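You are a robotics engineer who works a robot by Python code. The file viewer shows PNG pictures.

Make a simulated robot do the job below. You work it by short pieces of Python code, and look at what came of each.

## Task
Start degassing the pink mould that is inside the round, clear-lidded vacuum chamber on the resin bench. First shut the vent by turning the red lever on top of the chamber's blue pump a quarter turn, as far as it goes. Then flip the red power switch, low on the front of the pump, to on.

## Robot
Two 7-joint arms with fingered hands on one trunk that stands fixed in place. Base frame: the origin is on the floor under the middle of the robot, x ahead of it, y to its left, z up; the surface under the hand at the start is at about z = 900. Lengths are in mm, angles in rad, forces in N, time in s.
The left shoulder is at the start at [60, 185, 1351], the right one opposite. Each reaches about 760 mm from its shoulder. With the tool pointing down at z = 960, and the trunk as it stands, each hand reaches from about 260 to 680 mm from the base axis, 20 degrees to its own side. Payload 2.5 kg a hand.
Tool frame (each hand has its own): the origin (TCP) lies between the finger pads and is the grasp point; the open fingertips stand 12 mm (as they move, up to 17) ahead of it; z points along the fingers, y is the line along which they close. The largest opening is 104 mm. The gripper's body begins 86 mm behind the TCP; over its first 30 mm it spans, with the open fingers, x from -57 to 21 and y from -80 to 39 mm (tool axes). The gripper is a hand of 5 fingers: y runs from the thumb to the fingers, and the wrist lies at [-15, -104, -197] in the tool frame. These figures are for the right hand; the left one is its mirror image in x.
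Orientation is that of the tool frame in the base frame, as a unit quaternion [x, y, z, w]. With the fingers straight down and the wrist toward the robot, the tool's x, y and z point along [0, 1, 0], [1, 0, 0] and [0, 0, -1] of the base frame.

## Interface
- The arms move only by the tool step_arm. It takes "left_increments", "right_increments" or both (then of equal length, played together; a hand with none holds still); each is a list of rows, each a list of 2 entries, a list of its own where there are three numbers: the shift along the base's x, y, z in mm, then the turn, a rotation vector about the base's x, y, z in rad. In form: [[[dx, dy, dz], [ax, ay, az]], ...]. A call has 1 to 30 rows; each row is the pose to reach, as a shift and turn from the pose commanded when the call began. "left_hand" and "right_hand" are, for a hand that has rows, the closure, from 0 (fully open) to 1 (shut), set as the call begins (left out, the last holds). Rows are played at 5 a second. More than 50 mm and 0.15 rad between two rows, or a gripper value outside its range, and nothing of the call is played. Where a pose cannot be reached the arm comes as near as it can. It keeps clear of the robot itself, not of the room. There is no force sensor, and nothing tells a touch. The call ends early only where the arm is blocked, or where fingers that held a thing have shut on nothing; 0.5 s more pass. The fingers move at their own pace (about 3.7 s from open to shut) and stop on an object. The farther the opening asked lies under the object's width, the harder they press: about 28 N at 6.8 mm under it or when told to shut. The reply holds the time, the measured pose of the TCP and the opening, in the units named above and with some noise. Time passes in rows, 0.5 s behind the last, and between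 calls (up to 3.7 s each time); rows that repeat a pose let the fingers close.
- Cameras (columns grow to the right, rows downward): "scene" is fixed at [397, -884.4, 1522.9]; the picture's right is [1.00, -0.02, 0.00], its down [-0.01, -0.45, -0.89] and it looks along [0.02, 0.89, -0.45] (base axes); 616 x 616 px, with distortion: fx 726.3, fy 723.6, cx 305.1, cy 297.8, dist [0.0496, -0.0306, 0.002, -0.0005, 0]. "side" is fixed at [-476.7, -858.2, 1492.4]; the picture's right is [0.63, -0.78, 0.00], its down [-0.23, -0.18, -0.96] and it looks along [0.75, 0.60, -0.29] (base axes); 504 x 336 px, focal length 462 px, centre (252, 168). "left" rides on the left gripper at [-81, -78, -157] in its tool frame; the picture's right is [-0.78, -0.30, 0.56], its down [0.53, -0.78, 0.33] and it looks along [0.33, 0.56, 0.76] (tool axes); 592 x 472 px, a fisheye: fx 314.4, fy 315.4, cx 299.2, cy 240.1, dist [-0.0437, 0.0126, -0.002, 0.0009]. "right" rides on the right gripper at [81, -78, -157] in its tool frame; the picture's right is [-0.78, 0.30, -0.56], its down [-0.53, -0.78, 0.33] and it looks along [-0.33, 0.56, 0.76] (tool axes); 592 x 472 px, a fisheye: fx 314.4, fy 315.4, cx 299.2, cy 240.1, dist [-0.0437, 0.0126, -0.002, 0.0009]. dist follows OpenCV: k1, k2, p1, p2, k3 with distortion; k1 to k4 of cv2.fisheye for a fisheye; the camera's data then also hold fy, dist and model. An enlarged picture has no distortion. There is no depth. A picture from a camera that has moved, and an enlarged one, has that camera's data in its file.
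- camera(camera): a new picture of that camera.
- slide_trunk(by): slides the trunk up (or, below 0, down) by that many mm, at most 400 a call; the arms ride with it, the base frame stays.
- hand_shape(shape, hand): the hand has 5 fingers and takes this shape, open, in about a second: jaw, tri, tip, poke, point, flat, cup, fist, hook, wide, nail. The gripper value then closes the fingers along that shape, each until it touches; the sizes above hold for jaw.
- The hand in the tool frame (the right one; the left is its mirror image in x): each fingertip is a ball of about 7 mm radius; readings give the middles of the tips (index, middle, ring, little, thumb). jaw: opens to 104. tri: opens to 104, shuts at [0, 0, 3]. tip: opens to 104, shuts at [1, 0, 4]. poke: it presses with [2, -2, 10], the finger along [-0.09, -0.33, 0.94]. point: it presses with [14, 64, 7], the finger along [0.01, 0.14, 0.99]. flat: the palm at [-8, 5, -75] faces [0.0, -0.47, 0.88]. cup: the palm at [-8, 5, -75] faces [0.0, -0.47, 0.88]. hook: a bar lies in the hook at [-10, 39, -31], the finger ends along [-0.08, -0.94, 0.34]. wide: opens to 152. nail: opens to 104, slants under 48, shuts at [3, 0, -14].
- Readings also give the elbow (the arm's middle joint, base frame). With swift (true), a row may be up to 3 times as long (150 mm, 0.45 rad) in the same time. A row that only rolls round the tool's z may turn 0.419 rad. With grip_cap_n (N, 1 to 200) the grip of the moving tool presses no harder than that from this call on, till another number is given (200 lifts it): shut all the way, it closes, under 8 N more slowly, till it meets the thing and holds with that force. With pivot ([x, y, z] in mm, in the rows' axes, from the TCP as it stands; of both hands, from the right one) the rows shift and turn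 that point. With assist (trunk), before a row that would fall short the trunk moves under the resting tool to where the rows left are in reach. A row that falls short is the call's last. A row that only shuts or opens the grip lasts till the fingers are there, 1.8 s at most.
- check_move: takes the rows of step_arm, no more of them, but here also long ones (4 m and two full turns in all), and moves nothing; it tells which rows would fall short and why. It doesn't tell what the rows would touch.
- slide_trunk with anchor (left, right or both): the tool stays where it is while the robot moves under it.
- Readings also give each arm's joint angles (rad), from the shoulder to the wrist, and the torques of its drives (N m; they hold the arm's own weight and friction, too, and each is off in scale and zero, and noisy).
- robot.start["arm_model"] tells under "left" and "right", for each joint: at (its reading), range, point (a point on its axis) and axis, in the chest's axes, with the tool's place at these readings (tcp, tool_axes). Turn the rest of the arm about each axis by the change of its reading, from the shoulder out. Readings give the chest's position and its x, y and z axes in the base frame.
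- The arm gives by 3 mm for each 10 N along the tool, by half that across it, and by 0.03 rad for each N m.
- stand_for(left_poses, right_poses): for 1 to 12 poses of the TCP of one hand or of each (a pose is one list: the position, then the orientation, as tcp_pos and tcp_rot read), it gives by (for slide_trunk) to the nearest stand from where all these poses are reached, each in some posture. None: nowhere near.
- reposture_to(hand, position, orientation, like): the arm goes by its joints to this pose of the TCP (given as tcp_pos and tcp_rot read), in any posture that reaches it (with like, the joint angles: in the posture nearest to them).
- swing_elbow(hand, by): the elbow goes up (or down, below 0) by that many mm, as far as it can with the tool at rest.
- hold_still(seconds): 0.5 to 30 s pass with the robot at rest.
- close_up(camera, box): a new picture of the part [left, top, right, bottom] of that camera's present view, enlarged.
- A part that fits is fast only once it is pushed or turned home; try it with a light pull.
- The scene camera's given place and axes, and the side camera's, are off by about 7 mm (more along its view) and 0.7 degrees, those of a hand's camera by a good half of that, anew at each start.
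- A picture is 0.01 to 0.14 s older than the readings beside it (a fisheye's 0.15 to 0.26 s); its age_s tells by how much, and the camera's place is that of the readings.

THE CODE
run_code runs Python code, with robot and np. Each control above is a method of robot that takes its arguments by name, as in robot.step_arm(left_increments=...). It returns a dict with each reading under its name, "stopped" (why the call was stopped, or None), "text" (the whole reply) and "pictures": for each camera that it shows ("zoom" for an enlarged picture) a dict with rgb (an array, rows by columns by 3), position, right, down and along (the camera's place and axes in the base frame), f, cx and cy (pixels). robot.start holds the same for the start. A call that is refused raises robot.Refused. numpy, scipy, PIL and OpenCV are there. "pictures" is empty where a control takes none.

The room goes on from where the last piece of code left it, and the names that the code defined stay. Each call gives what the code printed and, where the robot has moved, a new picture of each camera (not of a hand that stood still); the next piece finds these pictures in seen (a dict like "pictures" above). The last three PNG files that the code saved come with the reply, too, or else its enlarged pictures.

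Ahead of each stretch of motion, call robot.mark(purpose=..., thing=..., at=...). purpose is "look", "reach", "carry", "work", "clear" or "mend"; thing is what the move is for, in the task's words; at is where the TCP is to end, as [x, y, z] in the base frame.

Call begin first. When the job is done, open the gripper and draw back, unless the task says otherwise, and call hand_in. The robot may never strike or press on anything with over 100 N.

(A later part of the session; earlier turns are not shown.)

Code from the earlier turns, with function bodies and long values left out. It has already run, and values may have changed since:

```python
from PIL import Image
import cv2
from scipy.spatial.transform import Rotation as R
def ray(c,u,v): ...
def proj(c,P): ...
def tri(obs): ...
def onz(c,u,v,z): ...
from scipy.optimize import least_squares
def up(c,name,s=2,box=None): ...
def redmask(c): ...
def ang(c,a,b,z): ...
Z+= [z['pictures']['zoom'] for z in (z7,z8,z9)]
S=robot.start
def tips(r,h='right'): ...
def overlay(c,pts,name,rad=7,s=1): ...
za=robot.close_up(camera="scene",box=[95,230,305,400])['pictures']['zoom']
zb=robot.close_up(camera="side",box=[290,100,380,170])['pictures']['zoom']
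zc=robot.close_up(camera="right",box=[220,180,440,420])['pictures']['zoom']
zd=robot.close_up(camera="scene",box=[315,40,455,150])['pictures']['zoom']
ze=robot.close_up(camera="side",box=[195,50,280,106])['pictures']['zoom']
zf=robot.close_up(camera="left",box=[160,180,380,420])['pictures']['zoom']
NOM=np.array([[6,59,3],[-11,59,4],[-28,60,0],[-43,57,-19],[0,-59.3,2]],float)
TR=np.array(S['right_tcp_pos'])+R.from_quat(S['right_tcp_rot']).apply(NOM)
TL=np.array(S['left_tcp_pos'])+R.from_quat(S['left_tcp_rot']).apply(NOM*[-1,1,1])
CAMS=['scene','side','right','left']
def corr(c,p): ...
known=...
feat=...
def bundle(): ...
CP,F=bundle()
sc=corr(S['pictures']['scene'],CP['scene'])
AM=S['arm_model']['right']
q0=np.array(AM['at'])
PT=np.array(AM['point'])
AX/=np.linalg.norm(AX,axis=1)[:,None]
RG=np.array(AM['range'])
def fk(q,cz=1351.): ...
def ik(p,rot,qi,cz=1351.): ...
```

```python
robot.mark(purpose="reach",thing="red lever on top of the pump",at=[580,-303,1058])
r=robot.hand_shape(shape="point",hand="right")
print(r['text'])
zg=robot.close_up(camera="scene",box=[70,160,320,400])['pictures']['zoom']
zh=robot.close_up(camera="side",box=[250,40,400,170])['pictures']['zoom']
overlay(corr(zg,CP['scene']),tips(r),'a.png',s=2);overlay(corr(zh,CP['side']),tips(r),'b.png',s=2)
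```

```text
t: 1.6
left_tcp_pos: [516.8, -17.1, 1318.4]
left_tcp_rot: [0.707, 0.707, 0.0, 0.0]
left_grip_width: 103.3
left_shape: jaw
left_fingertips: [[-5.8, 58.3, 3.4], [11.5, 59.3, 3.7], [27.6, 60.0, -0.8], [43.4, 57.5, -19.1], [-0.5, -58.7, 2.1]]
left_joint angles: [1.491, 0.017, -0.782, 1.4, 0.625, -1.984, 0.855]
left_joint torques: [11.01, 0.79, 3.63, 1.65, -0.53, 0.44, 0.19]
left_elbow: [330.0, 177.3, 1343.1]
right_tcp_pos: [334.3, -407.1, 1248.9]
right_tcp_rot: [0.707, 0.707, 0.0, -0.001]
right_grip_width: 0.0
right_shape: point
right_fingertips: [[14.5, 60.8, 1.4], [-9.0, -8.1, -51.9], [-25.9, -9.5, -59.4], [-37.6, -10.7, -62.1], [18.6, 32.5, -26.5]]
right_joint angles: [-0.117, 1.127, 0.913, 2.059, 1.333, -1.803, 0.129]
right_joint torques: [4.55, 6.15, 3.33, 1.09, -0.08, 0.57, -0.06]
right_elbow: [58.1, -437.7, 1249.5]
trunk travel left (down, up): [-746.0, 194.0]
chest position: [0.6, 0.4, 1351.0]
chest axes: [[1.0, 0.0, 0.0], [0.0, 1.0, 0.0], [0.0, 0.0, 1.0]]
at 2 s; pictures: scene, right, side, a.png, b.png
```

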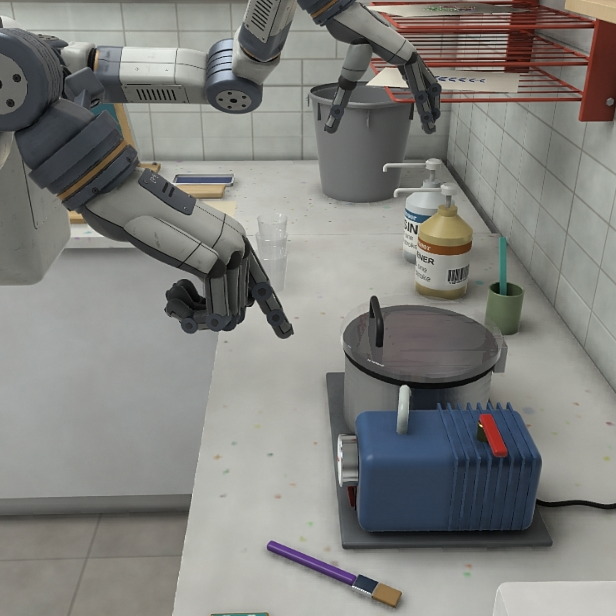

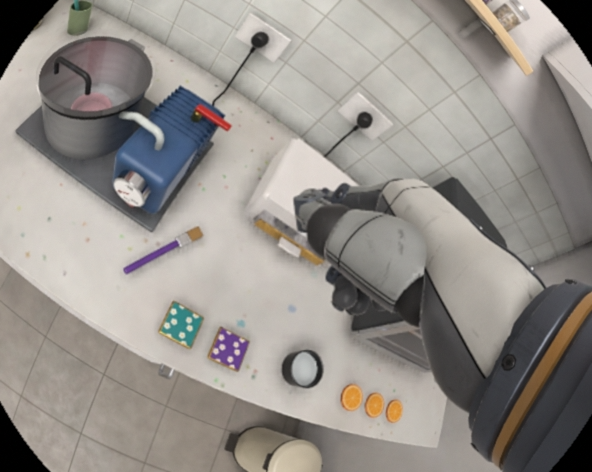

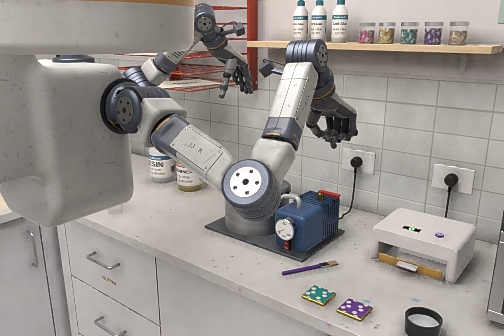

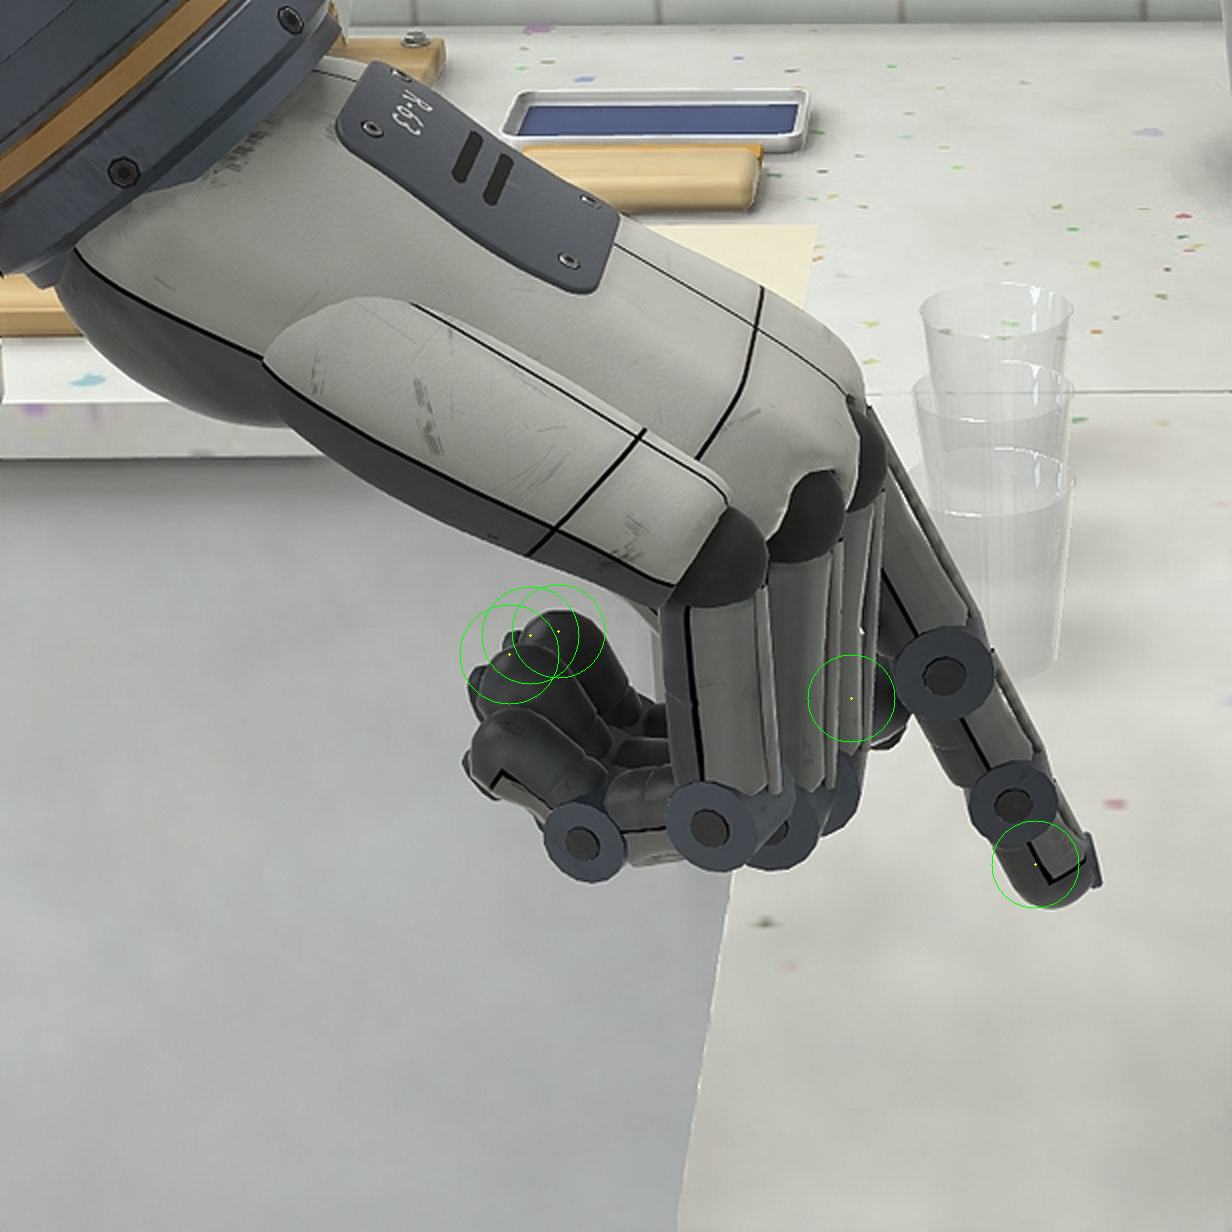

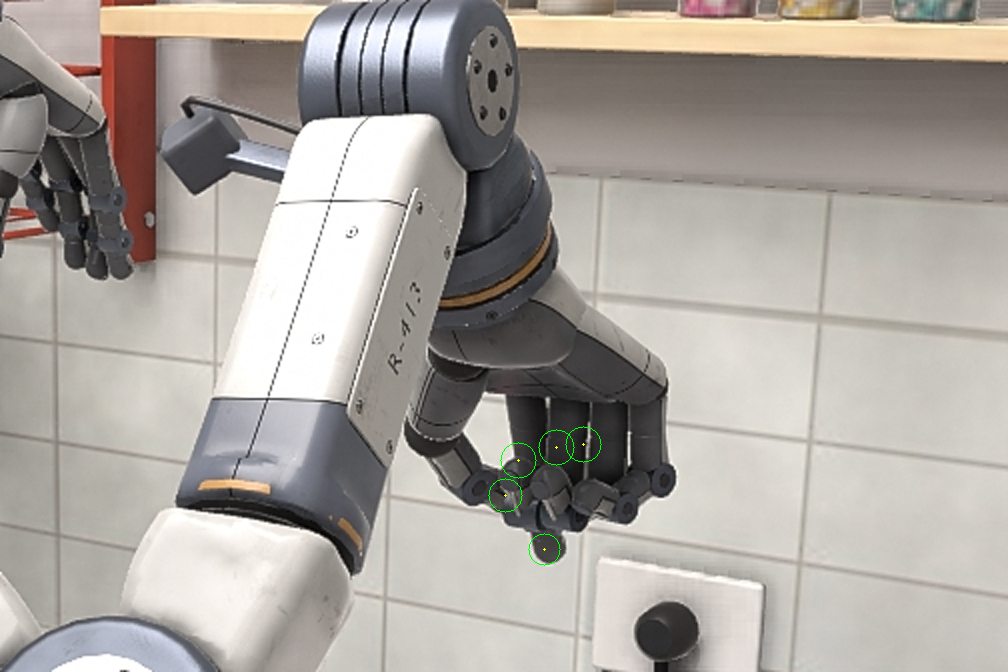

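```python
from scipy.interpolate import CubicSpline
from scipy.spatial.transform import Slerp
TIP=np.array([14.5,61.5,1.0])
R0=R.from_matrix(np.array([[0,1,0],[1,0,0],[0,0,-1]],float).T)
cmd={'p':np.array([334.4,-407.1,1248.8]),'R':R0}
def ori(yaw,tilt): return R.from_euler('z',yaw,degrees=True)*R.from_euler('y',tilt,degrees=True)*R0
def rows(path,frm=None):
    frm=frm or cmd
    return [[(P-Q.apply(TIP)-frm['p']).round(2).tolist(),(Q*frm['R'].inv()).as_rotvec().round(5).tolist()] for P,Q in path]
def steps(path):
    ps=[cmd['p']]+[P-Q.apply(TIP) for P,Q in path];qs=[cmd['R']]+[Q for P,Q in path]
    return max(np.linalg.norm(b-a) for a,b in zip(ps,ps[1:])),max((b*a.inv()).magnitude() for a,b in zip(qs,qs[1:]))
def show(r):
    print('t',r['t'],'stopped',r['stopped']);
    for k in ('right_tcp_pos','right_tcp_rot','right_fingertips','right_joint angles','right_joint torques','right_elbow','chest position'): print(k,r[k])
    print('tip',tips(r)[0].round(1),'cmd tip',(cmd['p']+cmd['R'].apply(TIP)).round(1),'tcp err',(np.array(r['right_tcp_pos'])-cmd['p']).round(1),'rot err',(R.from_quat(r['right_tcp_rot'])*cmd['R'].inv()).as_rotvec().round(3))
def go(path):
    r=robot.step_arm(right_increments=rows(path))
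    P,Q=path[-1];cmd['p']=P-Q.apply(TIP);cmd['R']=Q
    show(r);return r
def bez(cps,s):
    c=np.array(cps,float)
    while len(c)>1:c=c[:-1]*(1-s)+c[1:]*s
    return c[0]
def curve(cps,Q1,n):
    P0=cmd['p']+cmd['R'].apply(TIP);sl=Slerp([0,1],R.concatenate([cmd['R'],Q1]))
    out=[]
    for i in range(1,n+1):
        t=i/n;s=t*t*(3-2*t);out.append((bez([P0]+list(cps),s),sl(s)))
    return out
QL=ori(0,15);print(QL.apply([0,0,1]))
p1=curve([[560,-320,1190],[643,-290,1100],[643,-290,1068]],QL,15)
print(steps(p1));print(robot.check_move(right_increments=rows(p1+[(np.array([643,-290,1040.]),QL),(np.array([595,-285,1040.]),QL),(np.array([570,-254,1040.]),QL)]))['text'])
zg=robot.close_up(camera="scene",box=[140,200,320,380])['pictures']['zoom']
zh=robot.close_up(camera="right",box=[270,160,420,330])['pictures']['zoom']
overlay(corr(zg,CP['scene']),tips(r),'a.png',s=1);overlay(corr(zh,CP['right']),tips(r),'b.png',s=1)
```

```text
[-0.25881905  0.         -0.96592583]
(np.float64(38.87625449865551), 0.0261411536854262)
every row is in reach
right fingertips at the last pose, as now bent (base frame): [[570.0, -255.0, 1040.0], [517.0, -278.0, 1109.0], [517.0, -294.0, 1117.0], [517.0, -306.0, 1120.0], [550.0, -251.0, 1074.0]]
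at 2 s; pictures: scene, side, a.png, b.png
```

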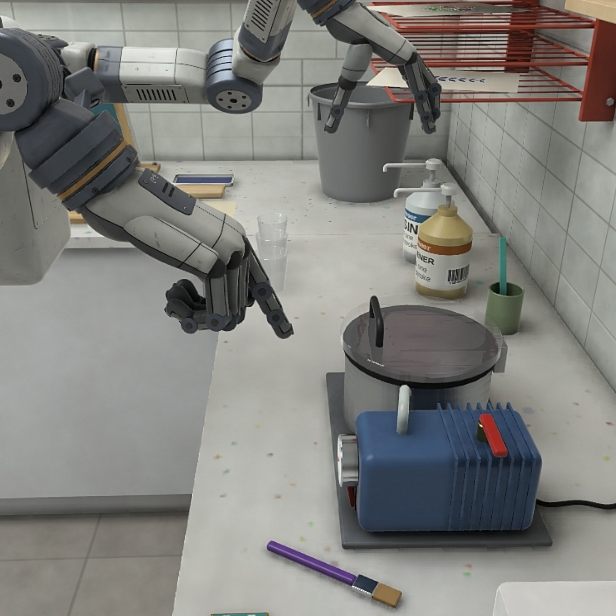

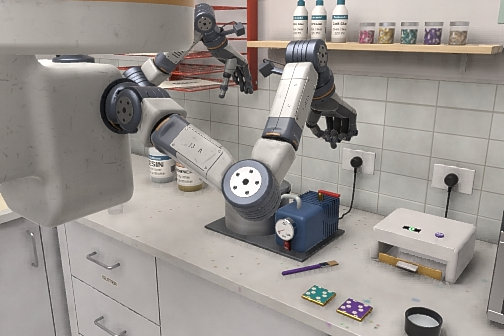

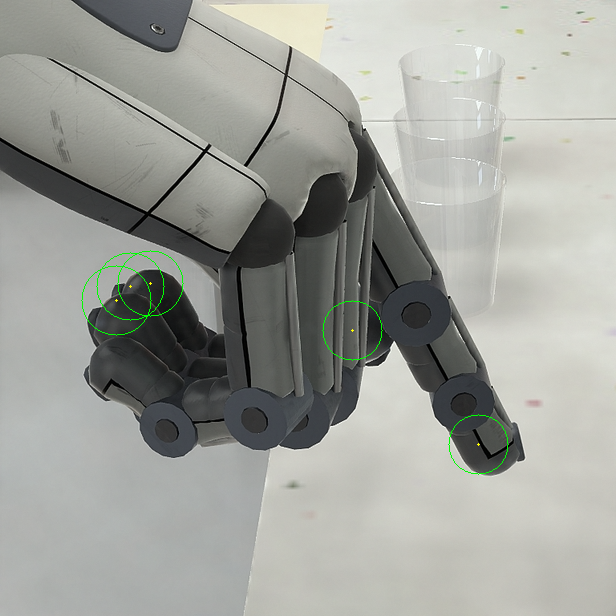

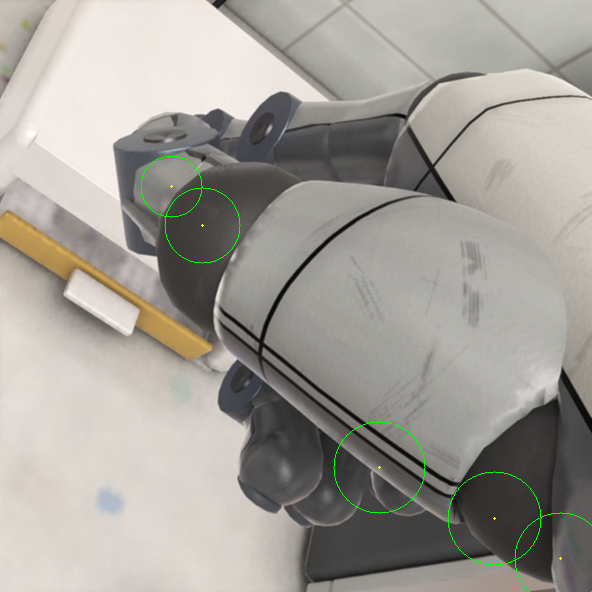

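```python
p1=curve([[560,-320,1190],[641,-289,1100],[641,-289,1064]],QL,15)
robot.mark(purpose="reach",thing="red lever on top of the pump",at=(p1[-1][0]-QL.apply(TIP)).tolist())
r=go(p1)
def zoom_at(cam,P,half,r=None):
    c=robot.camera(camera=cam)['pictures'][cam] if cam in('right','left') else S['pictures'][cam]
    u,v=proj(corr(c,CP[cam]),P);H,W=c['rgb'].shape[:2]
    b=[int(max(0,u-half)),int(max(0,v-half)),int(min(W,u+half)),int(min(H,v+half))]
    return robot.close_up(camera=cam,box=b)['pictures']['zoom']
def look(P,r,cams=(('scene',60),('side',30),('right',90)),extra=()):
    out={}
    for k,h in cams:
        z=zoom_at(k,P,h);out[k]=z
        overlay(corr(z,CP[k]),[tips(r)[0]]+list(extra),k+'_z.png')
    return out
L1=look([620,-270,1055],r,extra=[F['lev_end'],F['lev_hub']])
```

```text
t 5.6 stopped None
right_tcp_pos [582.1, -302.7, 1081.5]
right_tcp_rot [0.701, 0.702, -0.09, -0.091]
right_fingertips [[14.1, 62.0, 0.4], [-8.3, -6.7, -56.3], [-24.7, -9.2, -63.1], [-36.2, -10.3, -67.3], [17.5, 30.6, -27.0]]
right_joint angles [1.086, 0.569, -0.625, 0.916, 0.808, -1.398, 0.065]
right_joint torques [14.57, 1.67, 2.97, 3.82, 0.0, 0.46, -0.05]
right_elbow [273.8, -322.9, 1254.9]
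chest position [0.6, 0.4, 1350.8]
tip [ 642.  -288.5 1065.4] cmd tip [ 641. -289. 1064.] tcp err [0.2 0.8 0.6] rot err [ 0.002 -0.005  0.001]
at 6 s; pictures: scene, right, side, scene_z.png, side_z.png, right_z.png
```

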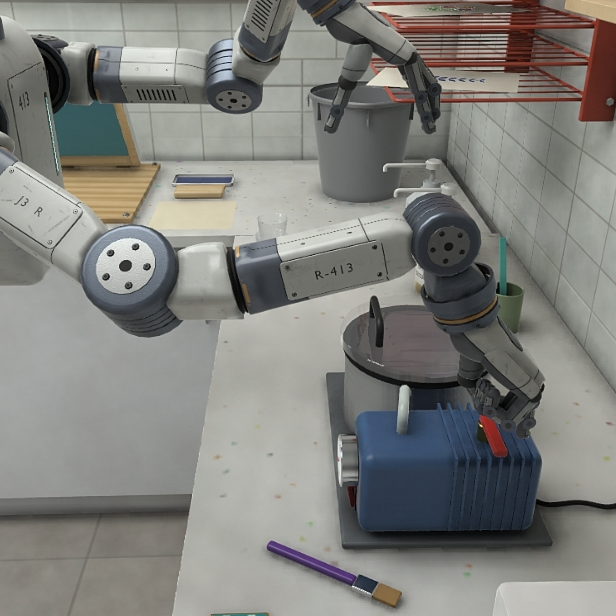

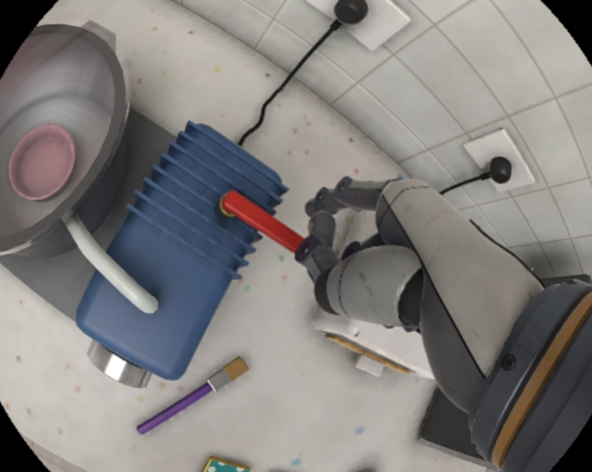

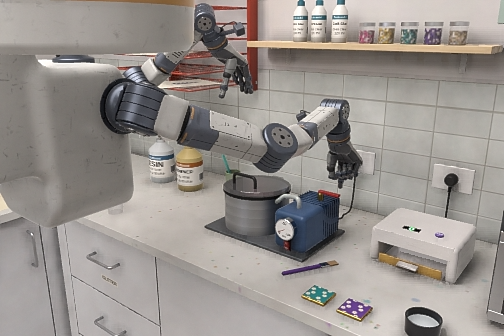

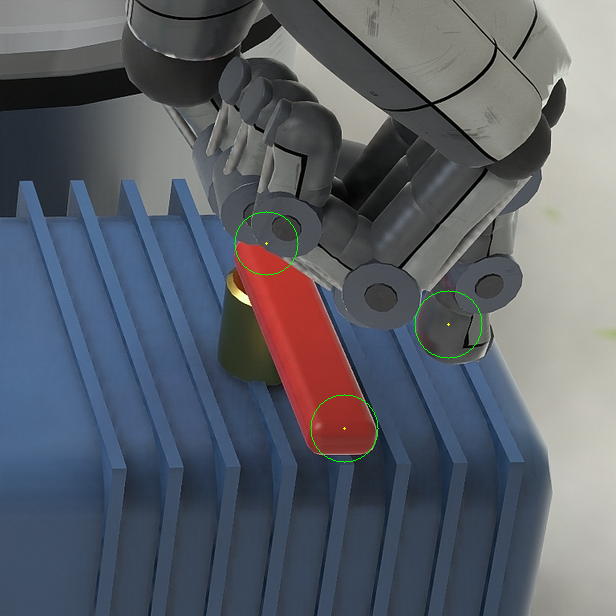

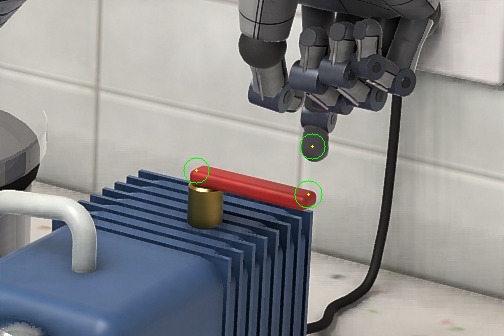

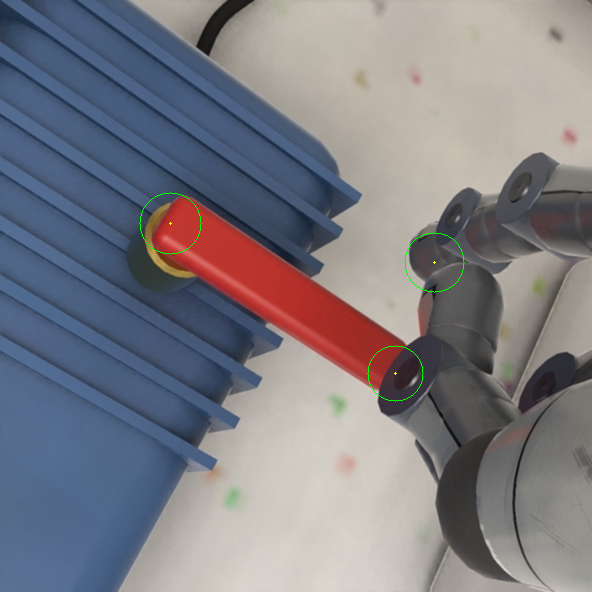

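```python
PV=np.array([620.3,-240.5])
def arcp(a,rr=47,off=14.5,z=1039.5):
    a=np.radians(a);d=np.array([-np.sin(a),-np.cos(a)]);n=np.array([np.cos(a),-np.sin(a)])
    return np.append(PV+rr*d+off*n,z)
p2=[(np.array(P,float),QL) for P in ([640.5,-288.5,1056],[639.5,-288,1046],[637,-287.5,1040.5])]+[(arcp(a),QL) for a in (2,6,10)]
robot.mark(purpose="work",thing="red lever on top of the pump",at=(p2[-1][0]-QL.apply(TIP)).tolist())
r=go(p2)
L2=look([615,-270,1050],r,extra=[F['lev_end'],F['lev_hub'],F['finFR']])
```

```text
t 7.2 stopped None
right_tcp_pos [569.2, -303.9, 1055.8]
right_tcp_rot [0.701, 0.701, -0.091, -0.093]
right_fingertips [[14.0, 65.3, -1.3], [-8.3, -6.7, -56.3], [-24.7, -9.2, -63.1], [-36.2, -10.3, -67.3], [17.5, 30.6, -27.0]]
right_joint angles [0.991, 0.604, -0.613, 1.002, 0.812, -1.374, 0.096]
right_joint torques [13.7, 2.08, 2.71, 3.3, -0.07, -0.15, -0.09]
right_elbow [258.4, -328.6, 1240.3]
chest position [0.9, 0.5, 1350.8]
tip [ 632.6 -289.9 1040.2] cmd tip [ 626.4 -289.3 1039.5] tcp err [ 1.9 -0.1 -0.6] rot err [ 0.003 -0.001 -0.   ]
at 7 s; pictures: scene, right, side, scene_z.png, side_z.png, right_z.png
```

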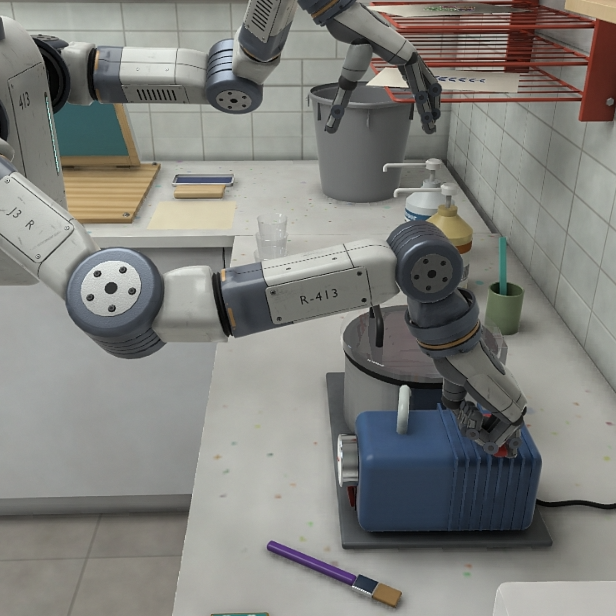

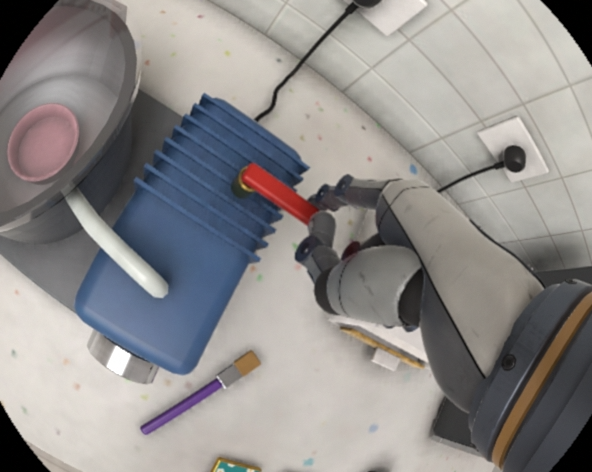

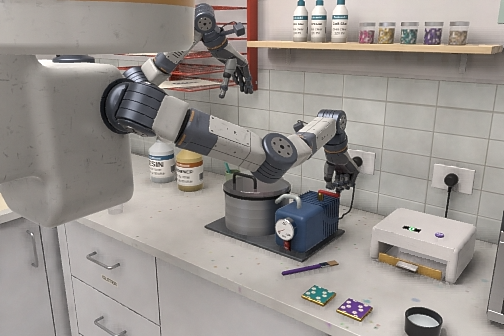

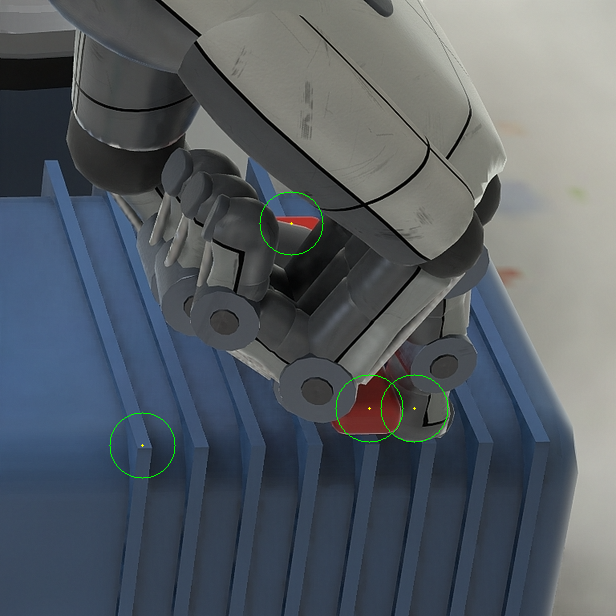

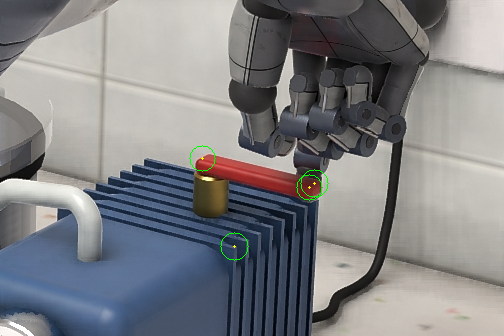

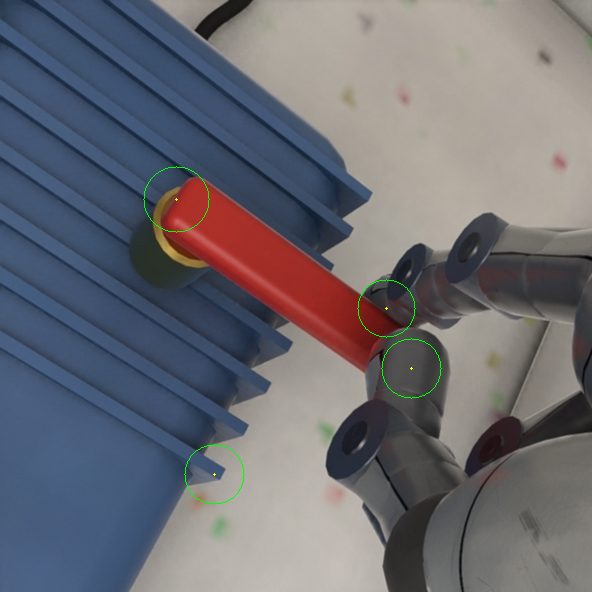

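```python
p3=[(arcp(a),QL) for a in (13,16,19)]
robot.mark(purpose="work",thing="red lever on top of the pump",at=(p3[-1][0]-QL.apply(TIP)).tolist())
r=go(p3)
L3=look([615,-270,1050],r,extra=[F['lev_end'],F['lev_hub'],F['finFR']])
```

```text
t 8.1 stopped None
right_tcp_pos [559.7, -304.3, 1056.8]
right_tcp_rot [0.702, 0.7, -0.092, -0.093]
right_fingertips [[13.6, 61.4, 0.9], [-8.3, -6.7, -56.3], [-24.7, -9.2, -63.1], [-36.2, -10.3, -67.3], [17.5, 30.6, -27.0]]
right_joint angles [0.956, 0.634, -0.604, 1.072, 0.817, -1.391, 0.122]
right_joint torques [13.02, 2.35, 2.79, 3.01, 0.08, -0.16, -0.09]
right_elbow [252.5, -335.1, 1232.7]
chest position [0.9, 0.4, 1350.8]
tip [ 618.8 -290.9 1040. ] cmd tip [ 618.7 -289.7 1039.5] tcp err [ 0.1 -0.1  0.4] rot err [ 0.001  0.001 -0.003]
at 8 s; pictures: scene, right, side, scene_z.png, side_z.png, right_z.png
```

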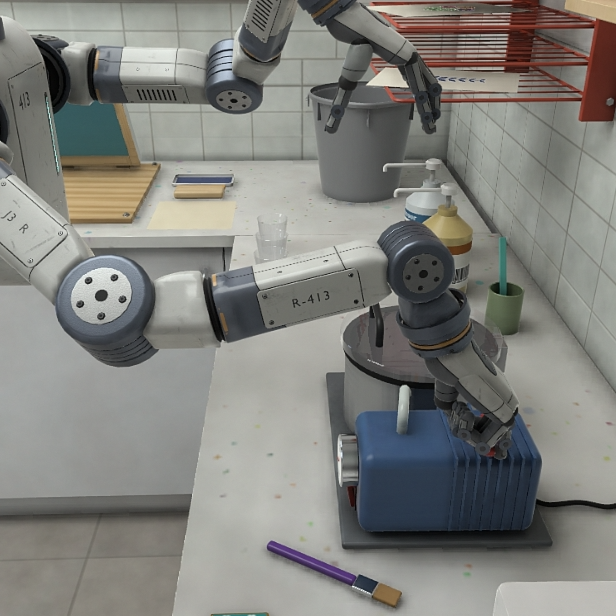

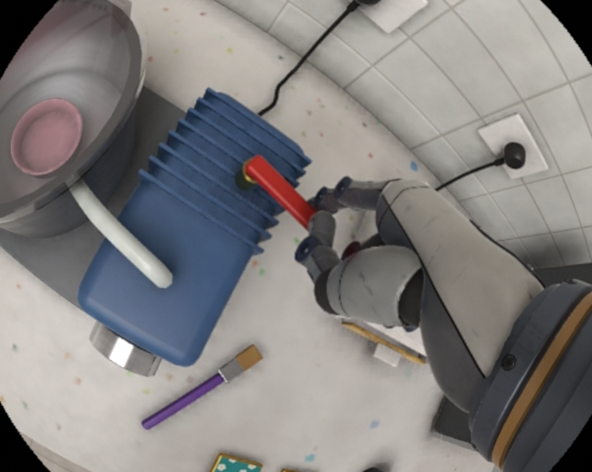

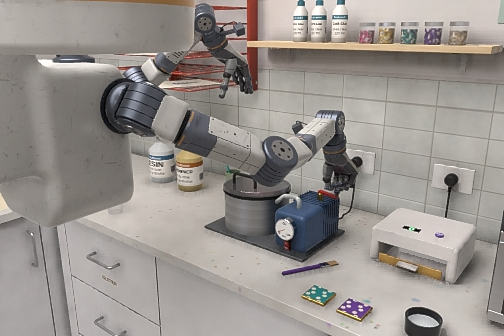

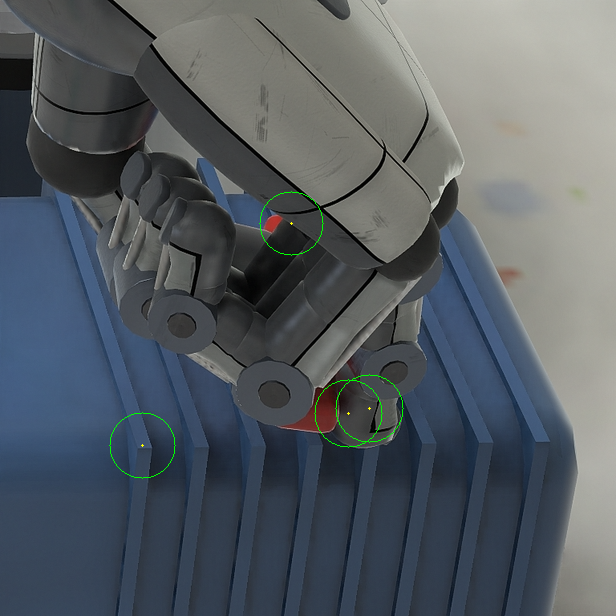

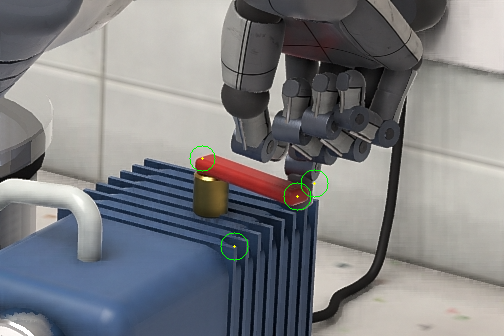

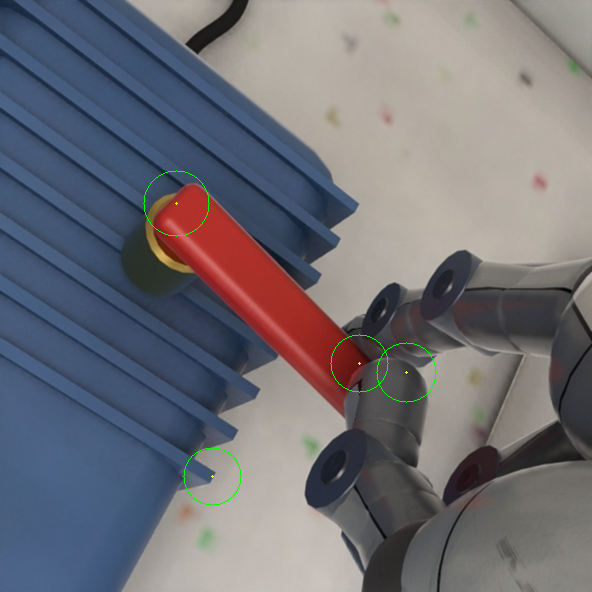

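```python
As=[24,32,41,50,59,68,76,83,89,93,95]
p4=[(arcp(a),ori(0,15+6*min(1,(a-19)/55))) for a in As]
print(robot.check_move(right_increments=rows(p4))['text'])
robot.mark(purpose="work",thing="red lever on top of the pump",at=(p4[-1][0]-p4[-1][1].apply(TIP)).tolist())
r=go(p4)
L4=look([590,-250,1050],r,extra=[[PV[0]-59,PV[1],1047.5],[PV[0]+5.5,PV[1],1047.5],F['finFR']])
```

```text
every row is in reach
right fingertips at the last pose, as now bent (base frame): [[574.0, -252.0, 1040.0], [530.0, -275.0, 1118.0], [530.0, -291.0, 1125.0], [530.0, -303.0, 1129.0], [554.0, -248.0, 1077.0]]
t 10.8 stopped None
right_tcp_pos [516.2, -267.5, 1062.1]
right_tcp_rot [0.697, 0.694, -0.129, -0.127]
right_fingertips [[13.1, 60.4, -0.4], [-8.3, -6.7, -56.3], [-24.7, -9.2, -63.1], [-36.2, -10.3, -67.3], [17.5, 30.6, -27.0]]
right_joint angles [0.888, 0.656, -0.613, 1.316, 0.826, -1.581, 0.295]
right_joint torques [12.64, 0.37, 3.31, 3.98, 0.81, 0.36, -0.11]
right_elbow [243.3, -338.1, 1226.4]
chest position [0.6, 0.0, 1350.8]
tip [ 572.8 -254.7 1040.9] cmd tip [ 572.2 -250.8 1039.5] tcp err [ 1.  -2.2 -0.4] rot err [-0.004 -0.003 -0.004]
at 11 s; pictures: scene, right, side, scene_z.png, side_z.png, right_z.png
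```

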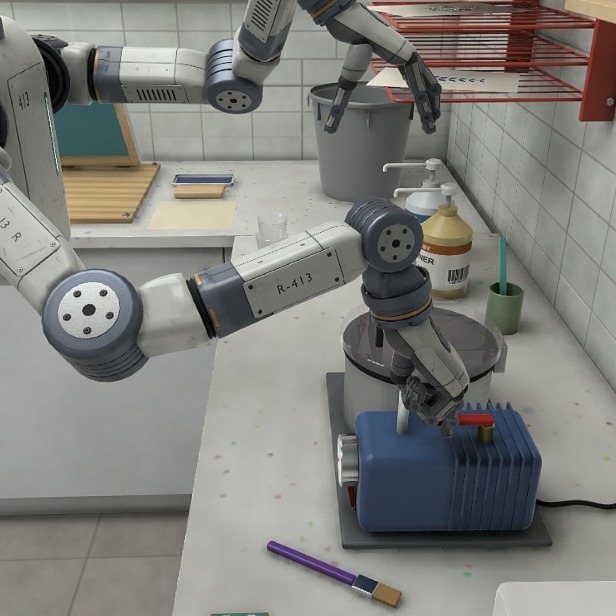

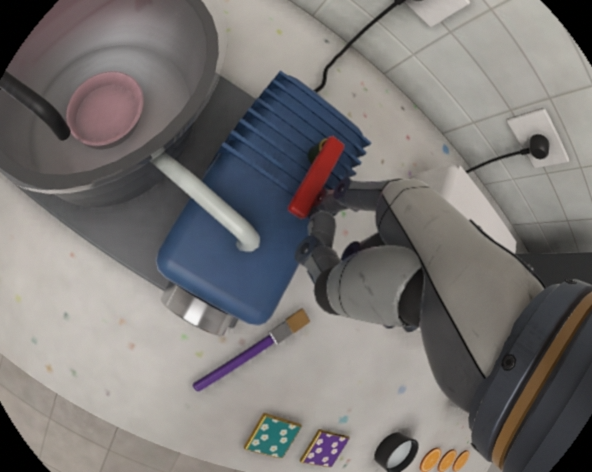

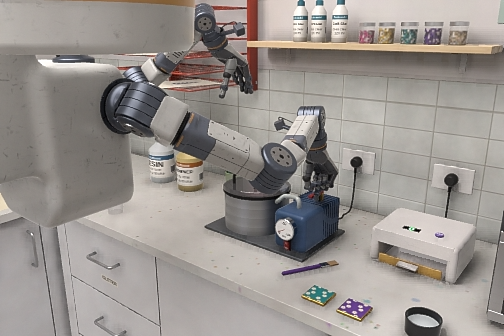

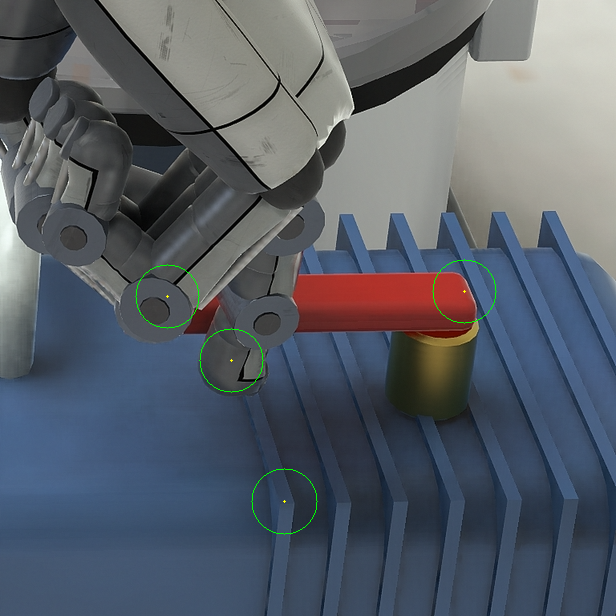

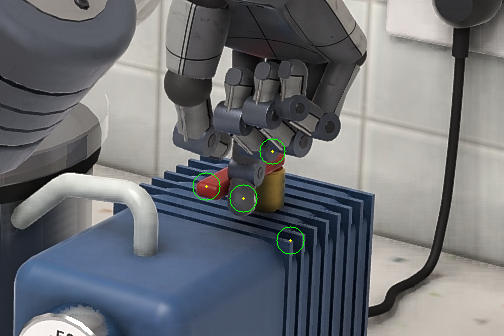

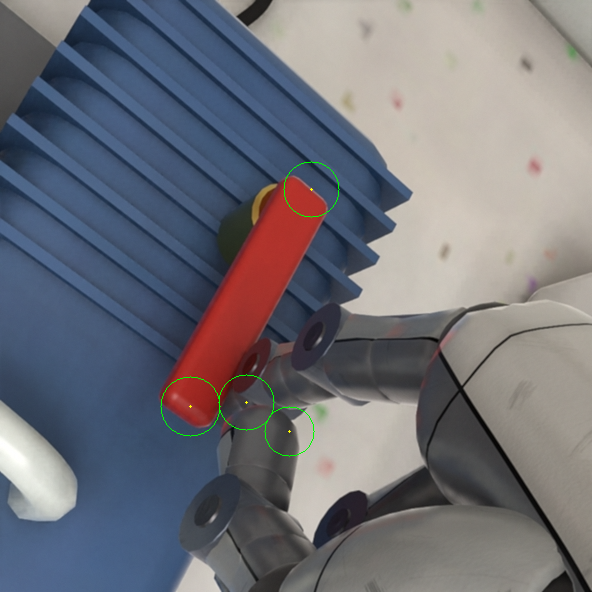

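```python
def lever_angle(z,cam):
    c=corr(z,CP[cam]);m=redmask(z).astype(np.uint8);m=cv2.morphologyEx(m,cv2.MORPH_OPEN,np.ones((5,5),np.uint8))
    n,l,st,ce=cv2.connectedComponentsWithStats(m);k=1+np.argmax(st[1:,4])
    cs,_=cv2.findContours((l==k).astype(np.uint8),cv2.RETR_EXTERNAL,cv2.CHAIN_APPROX_NONE)
    P=np.array([onz(c,u,v,1045)[:2] for u,v in cs[0][:,0]])
    out=[]
    for sg in (1,-1):
        Q=P[(P[:,0]>592)&(P[:,0]<612)&(sg*(P[:,1]-P[:,1].mean())>0)] if sg<0 or cam=='scene' else P[(P[:,0]>568)&(P[:,0]<612)&(sg*(P[:,1]-P[:,1].mean())>0)]
        out.append(round(90-np.degrees(np.arctan(np.polyfit(Q[:,0],Q[:,1],1)[0])),2))
    return out,cv2.minAreaRect(P.astype(np.float32))
print(lever_angle(L4['right'],'right'));print(lever_angle(L4['scene'],'scene'))
print(ang(corr(L4['scene'],CP['scene']),(286,502),(570,499),1021))
def onx(c,u,v,x):
    o,d=ray(c,u,v);return o+d*(x-o[0])/d[0]
def ony(c,u,v,y):
    o,d=ray(c,u,v);return o+d*(y-o[1])/d[1]
c5=corr(Z[5],CP['side']);c6=corr(Z[6],CP['scene']);c3=corr(Z[3],CP['right'])
for uv in [(205,35),(238,211),(147,105),(299,150),(260,208),(215,208)]: print('gauge rim',uv,onx(c5,*uv,461.5).round(1))
for uv in [(218,213),(251,222),(222,281),(255,297),(235,237),(238,278)]: print('switch',uv,onx(c5,*uv,470+(uv[1]-215)/75*5).round(1))
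print('gauge face',ony(c6,163,230,-226).round(1),'pump face',ony(c6,270,280,-255).round(1),'plate',ony(c6,252,506,-236).round(1),'sw',ony(c6,207,376,-232).round(1),ony(c6,228,484,-232).round(1))
print('switch in right cam',onx(c3,200,500,473).round(1),onx(c3,226,511,473).round(1))
up(Z[5],'a.png',4,(170,170,330,330))
```

```text
([np.float64(89.74), np.float64(89.93)], ((593.1329345703125, -240.63986206054688), (68.5623550415039, 14.383152961730957), 0.2875116765499115))
([np.float64(89.83), np.float64(95.03)], ((608.6127319335938, -237.96310424804688), (15.887907028198242, 38.647315979003906), 88.44387817382812))
(array([ 581.7, -277. , 1021. ]), array([ 641.6, -277.7, 1021. ]), np.float64(-0.65))
gauge rim (205, 35) [ 461.5 -218.5 1007.3]
gauge rim (238, 211) [ 461.5 -232.3  950.4]
gauge rim (147, 105) [ 461.5 -196.5  977.1]
gauge rim (299, 150) [ 461.5 -254.7  978. ]
gauge rim (260, 208) [ 461.5 -240.6  953.9]
gauge rim (215, 208) [ 461.5 -223.5  948.8]
switch (218, 213) [ 469.9 -219.   942.5]
switch (251, 222) [ 470.5 -231.4  942.8]
switch (222, 281) [ 474.4 -218.   916.1]
switch (255, 297) [ 475.5 -230.2  913.8]
switch (235, 237) [ 471.5 -224.7  935.1]
switch (238, 278) [ 474.2 -224.3  919.3]
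gauge face [ 460.1 -226.   978.7] pump face [ 479.1 -255.   989.6] plate [ 479.8 -236.   912.6] sw [ 469.7 -232.   944.9] [ 475.  -232.   915.1]
switch in right cam [ 473.  -220.   915.9] [ 473.  -233.6  920.3]
at 11 s; pictures: a.png
```

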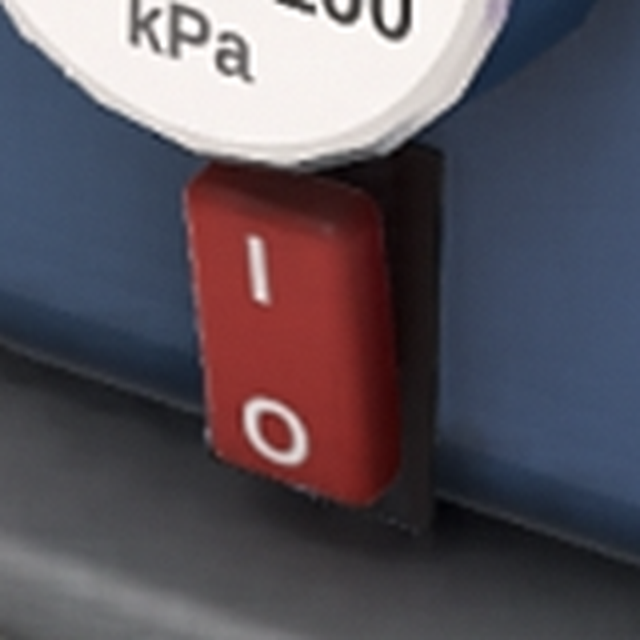

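```python
fd=np.array([0,.2,.98]);fd/=np.linalg.norm(fd)
def sw_ori(yaw,pitch,roll):
    B=np.array([fd,[1,0,0],np.cross(fd,[1,0,0])])  # rows: forward, left, up in tool axes
    return R.from_euler('z',yaw,degrees=True)*R.from_euler('y',pitch,degrees=True)*R.from_euler('x',roll,degrees=True)*R.from_matrix(B)
KP={'tip':([14,62,0],7),'pip':([13,52,-38],10),'thtip':([17.5,30.6,-27],8),'thIP':([19,14,-22],11),'thMCP':([15,-10,-42],13),'midPIP':([-10,30,-30],11),'midDIP':([-9,5,-28],11),'litPIP':([-45,20,-26],12),'litDIP':([-40,-5,-28],11),'litMCP':([-48,25,-75],12),'cam':([85,-85,-168],32),'flange':([-15,-55,-132],48),'wrist':([-15,-104,-197],48)}
def dbox(P,lo,hi): return np.linalg.norm(np.maximum(0,np.maximum(np.array(lo)-P,P-np.array(hi))))
def obst(P):
    return {'bench':dbox(P,[280,-1500,0],[900,900,900]),'pump':dbox(P,[479,-278,900],[680,-174,1022]),'gauge':dbox(P,[460,-255,948],[480,-196,1008]),'tray':dbox(P,[461,-285,900],[700,80,907]),'hose':dbox(P,[521,-233,1020],[536,-140,1060]),'lever':dbox(P,[559,-247.5,1039],[628,-233,1048]),'handle':dbox(P,[512,-90,1040],[530,10,1095]),'brush':dbox(P,[373,-380,900],[510,-273,912]),'chamber':np.hypot(max(0,np.hypot(P[0]-580,P[1]+42)-120),max(0,P[2]-1048))}
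def clear(P,Q,skip=()):
    o=[]
    for k,(p,rad) in KP.items():
        if k in skip: continue
        W=P+Q.apply(np.array(p)-TIP)
        for n,d in obst(W).items(): o.append((round(float(d-rad)),k,n))
    return sorted(o)[:3]
qn=np.array(r['right_joint angles'])
for yaw,pit,roll in [(0,10,-110),(0,10,-120),(-10,10,-120),(-10,8,-130),(0,10,130),(15,10,135),(15,8,150)]:
    Q=sw_ori(yaw,pit,roll);P=np.array([468,-225,936.])
    q=qn.copy();sl=Slerp([0,1],R.concatenate([cmd['R'],Q]))
    for s in np.linspace(0,1,12): q,e=ik(cmd['p']*(1-s)+s*(P-Q.apply(TIP)),sl(s),q)
    print((yaw,pit,roll),round(np.degrees((Q*cmd['R'].inv()).magnitude())),clear(P,Q,('tip','pip')),q.round(2),round(e,1),'elbow',fk(q)[2][3].round(),'wrist',fk(q)[2][5].round(),'cam',(P+Q.apply(np.array([81,-78,-157])-TIP)).round())
```

```text
(0, 10, -110) 132 [(2, 'litPIP', 'gauge'), (11, 'cam', 'bench'), (12, 'litDIP', 'gauge')] [-0.3   0.67 -0.11  1.63 -0.94  0.29 -0.34] 0.0 elbow [  15. -351. 1142.] wrist [ 256. -330. 1044.] cam [ 283. -346.  942.]
(0, 10, -120) 138 [(2, 'litPIP', 'gauge'), (11, 'midPIP', 'gauge'), (11, 'thIP', 'gauge')] [ 0.14  1.14 -0.97  1.72 -1.56 -0.33  0.57] 0.0 elbow [  88. -424. 1227.] wrist [ 259. -317. 1061.] cam [ 287. -349.  963.]
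(-10, 10, -120) 131 [(2, 'litPIP', 'gauge'), (12, 'midPIP', 'gauge'), (15, 'litDIP', 'gauge')] [ 0.23  1.12 -1.14  1.82 -1.06 -0.57  0.15] 0.0 elbow [  99. -420. 1223.] wrist [ 246. -279. 1061.] cam [ 268. -316.  963.]
(-10, 8, -130) 138 [(3, 'litPIP', 'gauge'), (13, 'midPIP', 'gauge'), (15, 'thIP', 'gauge')] [ 0.37  1.12 -1.31  1.87 -0.89 -0.67 -0.13] 0.0 elbow [ 114. -420. 1228.] wrist [ 247. -262. 1068.] cam [ 271. -315.  978.]
(0, 10, 130) 145 [(4, 'litMCP', 'bench'), (7, 'litPIP', 'bench'), (7, 'thIP', 'gauge')] [-0.3  -0.38  0.09  1.69 -1.09 -0.32  2.98] 0.3 elbow [   5.  -86. 1105.] wrist [ 254. -112. 1031.] cam [ 309. -187. 1084.]
(15, 10, 135) 137 [(9, 'litMCP', 'bench'), (13, 'litPIP', 'bench'), (13, 'thIP', 'gauge')] [-0.34 -0.32  0.23  1.82  0.33 -0.37  1.63] 0.0 elbow [  -9. -105. 1102.] wrist [ 235. -176. 1041.] cam [ 307. -240. 1087.]
(15, 8, 150) 147 [(11, 'thIP', 'gauge'), (16, 'thtip', 'gauge'), (22, 'litMCP', 'bench')] [-0.32 -0.3   0.28  1.89  0.44 -0.56  1.8 ] 0.0 elbow [  -3. -110. 1098.] wrist [ 240. -196. 1058.] cam [ 311. -272. 1084.]
at 11 s; pictures: none, as the robot has not moved
```

```python
p_h=np.array([582.1,-302.7,1081.5]);R_h=R.from_quat([0.701,0.702,-0.09,-0.091])
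cs,cd,cr=[corr(L1[k],CP[k]) for k in('scene','side','right')]
def tl(obs):
    P,e=tri(obs);return R_h.inv().apply(P-p_h).round(1),e
print('little PIP hub',tl([(cs,377,298),(cd,405,82)]))
print('little DIP hub',tl([(cs,286,230),(cd,375,67)]))
print('index DIP hub outer',tl([(cs,488,286),(cd,331,121)]))
print('index tip',tl([(cs,453,328),(cd,314,148),(cr,437,254)]))
print('thumb MCP',tl([(cs,178,50),(cd,261,50),(cr,505,520)]))
print('thumb IP',tl([(cd,270,95),(cr,440,385)]))
def dgauge(P):
    return np.hypot(max(0,460-P[0],P[0]-480),max(0,np.hypot(P[1]+225.5,P[2]-978.3)-30))
_ob=obst
def obst(P):
    d=_ob(P);d['gauge']=dgauge(P);return d
```

```text
little PIP hub (array([-52.8,   7.9, -44.8]), [0.1, 0.1])
little DIP hub (array([-44.5,  -9.4, -50. ]), [0.1, 0.1])
index DIP hub outer (array([  6.7,  62.1, -14.2]), [0.7, 0.7])
index tip (array([14. , 64.1,  1.1]), [0.7, 0.6, 0.9])
thumb MCP (array([ 11.7, -16. , -48.8]), [1.0, 1.1, 0.4])
thumb IP (array([ 17.1,  14.2, -25.3]), [0.9, 0.9])
at 11 s; pictures: none, as the robot has not moved
```

```python
TIP=np.array([14.0,63.0,0.8])
fd=np.array([0,.15,.99]);fd/=np.linalg.norm(fd)
KP.update({'tip':(list(TIP),7),'thIP':([17,14,-25],12),'thMCP':([12,-16,-49],13),'midPIP':([-10,20,-38],12),'midDIP':([-9,-4,-42],11),'litPIP':([-44,9,-43],12),'litDIP':([-37,-9,-50],11)})
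QS=sw_ori(-4,8,-120)
P0=cmd['p']+cmd['R'].apply(TIP)
way=np.array([P0,[571,-260,1043],[562,-272,1064],[520,-280,1080],[460,-272,1068],[420,-254,1025],[410,-236,975],[420,-227,944],[444,-225,936.5]])
tk=np.array([0,2,4,7,10,13,16,19,22.])
sp=CubicSpline(tk,way,bc_type='clamped')
sl=Slerp([0,1],R.concatenate([cmd['R'],QS]))
w=np.array([0,0,.1,.4,.8]+[1]*14+[.7,.35,.1]);ss=np.cumsum(w)/w.sum()
p5=[(sp(i+1),sl(min(1,ss[i]))) for i in range(22)]
print(steps(p5))
for P,Q in p5: print(P.round(),clear(P,Q),(P+Q.apply(np.array([81,-78,-157])-TIP)).round())
print(clear(np.array([469,-225,936.]),QS,('tip',)))
print(robot.check_move(right_increments=rows(p5+[(np.array([472,-225,936.]),QS)]))['text'])
```

```text
(np.float64(18.163347068929816), 0.14563279041017987)
[ 573. -254. 1039.] [(0, 'tip', 'lever'), (10, 'tip', 'pump'), (16, 'thIP', 'hose')] [ 498. -187. 1237.]
[ 571. -260. 1043.] [(6, 'tip', 'lever'), (14, 'tip', 'pump'), (22, 'thIP', 'hose')] [ 496. -193. 1241.]
[ 568. -266. 1053.] [(12, 'tip', 'lever'), (24, 'tip', 'pump'), (34, 'thIP', 'hose')] [ 491. -199. 1249.]
[ 562. -272. 1064.] [(22, 'tip', 'lever'), (35, 'tip', 'pump'), (40, 'tip', 'hose')] [ 478. -202. 1257.]
[ 552. -276. 1073.] [(32, 'tip', 'lever'), (41, 'tip', 'hose'), (44, 'tip', 'pump')] [ 453. -202. 1257.]
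[ 538. -279. 1078.] [(41, 'tip', 'lever'), (42, 'tip', 'hose'), (49, 'tip', 'pump')] [ 421. -202. 1250.]
[ 520. -280. 1080.] [(44, 'tip', 'hose'), (51, 'tip', 'pump'), (53, 'tip', 'lever')] [ 386. -204. 1240.]
[ 500. -279. 1079.] [(47, 'tip', 'hose'), (50, 'tip', 'pump'), (63, 'pip', 'hose')] [ 349. -206. 1225.]
[ 479. -276. 1076.] [(47, 'tip', 'pump'), (55, 'tip', 'hose'), (70, 'pip', 'hose')] [ 314. -210. 1207.]
[ 460. -272. 1068.] [(43, 'tip', 'pump'), (64, 'tip', 'gauge'), (66, 'tip', 'hose')] [ 280. -215. 1185.]
[ 443. -267. 1056.] [(43, 'tip', 'pump'), (54, 'tip', 'gauge'), (76, 'pip', 'pump')] [ 252. -221. 1159.]
[ 430. -261. 1042.] [(45, 'tip', 'gauge'), (46, 'tip', 'pump'), (74, 'pip', 'gauge')] [ 229. -229. 1131.]
[ 420. -254. 1025.] [(40, 'tip', 'gauge'), (52, 'tip', 'pump'), (69, 'pip', 'gauge')] [ 212. -238. 1101.]
[ 414. -247. 1008.] [(40, 'tip', 'gauge'), (58, 'tip', 'pump'), (68, 'pip', 'gauge')] [ 201. -249. 1072.]
[ 411. -241.  991.] [(42, 'tip', 'gauge'), (61, 'tip', 'pump'), (70, 'pip', 'gauge')] [ 196. -261. 1044.]
[ 410. -236.  975.] [(43, 'tip', 'gauge'), (62, 'tip', 'pump'), (66, 'tip', 'brush')] [ 196. -276. 1019.]
[ 411. -232.  962.] [(42, 'tip', 'gauge'), (55, 'tip', 'bench'), (58, 'tip', 'brush')] [ 200. -292.  998.]
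[ 414. -229.  952.] [(39, 'tip', 'gauge'), (45, 'tip', 'bench'), (51, 'thIP', 'brush')] [ 209. -309.  982.]
[ 420. -227.  944.] [(33, 'tip', 'gauge'), (37, 'tip', 'bench'), (44, 'thIP', 'brush')] [ 223. -327.  970.]
[ 430. -226.  939.] [(24, 'tip', 'gauge'), (32, 'tip', 'bench'), (38, 'tip', 'tray')] [ 241. -339.  964.]
[ 440. -225.  937.] [(16, 'tip', 'gauge'), (30, 'tip', 'bench'), (30, 'tip', 'tray')] [ 254. -345.  962.]
[ 444. -225.  936.] [(13, 'tip', 'gauge'), (27, 'tip', 'tray'), (28, 'tip', 'pump')] [ 260. -346.  961.]
[(14, 'thIP', 'gauge'), (16, 'thtip', 'gauge'), (19, 'midPIP', 'gauge')]
every row is in reach
right fingertips at the last pose, as now bent (base frame): [[472.0, -227.0, 938.0], [410.0, -262.0, 995.0], [406.0, -255.0, 1010.0], [404.0, -249.0, 1021.0], [440.0, -249.0, 951.0]]
at 11 s; pictures: scene, side
```

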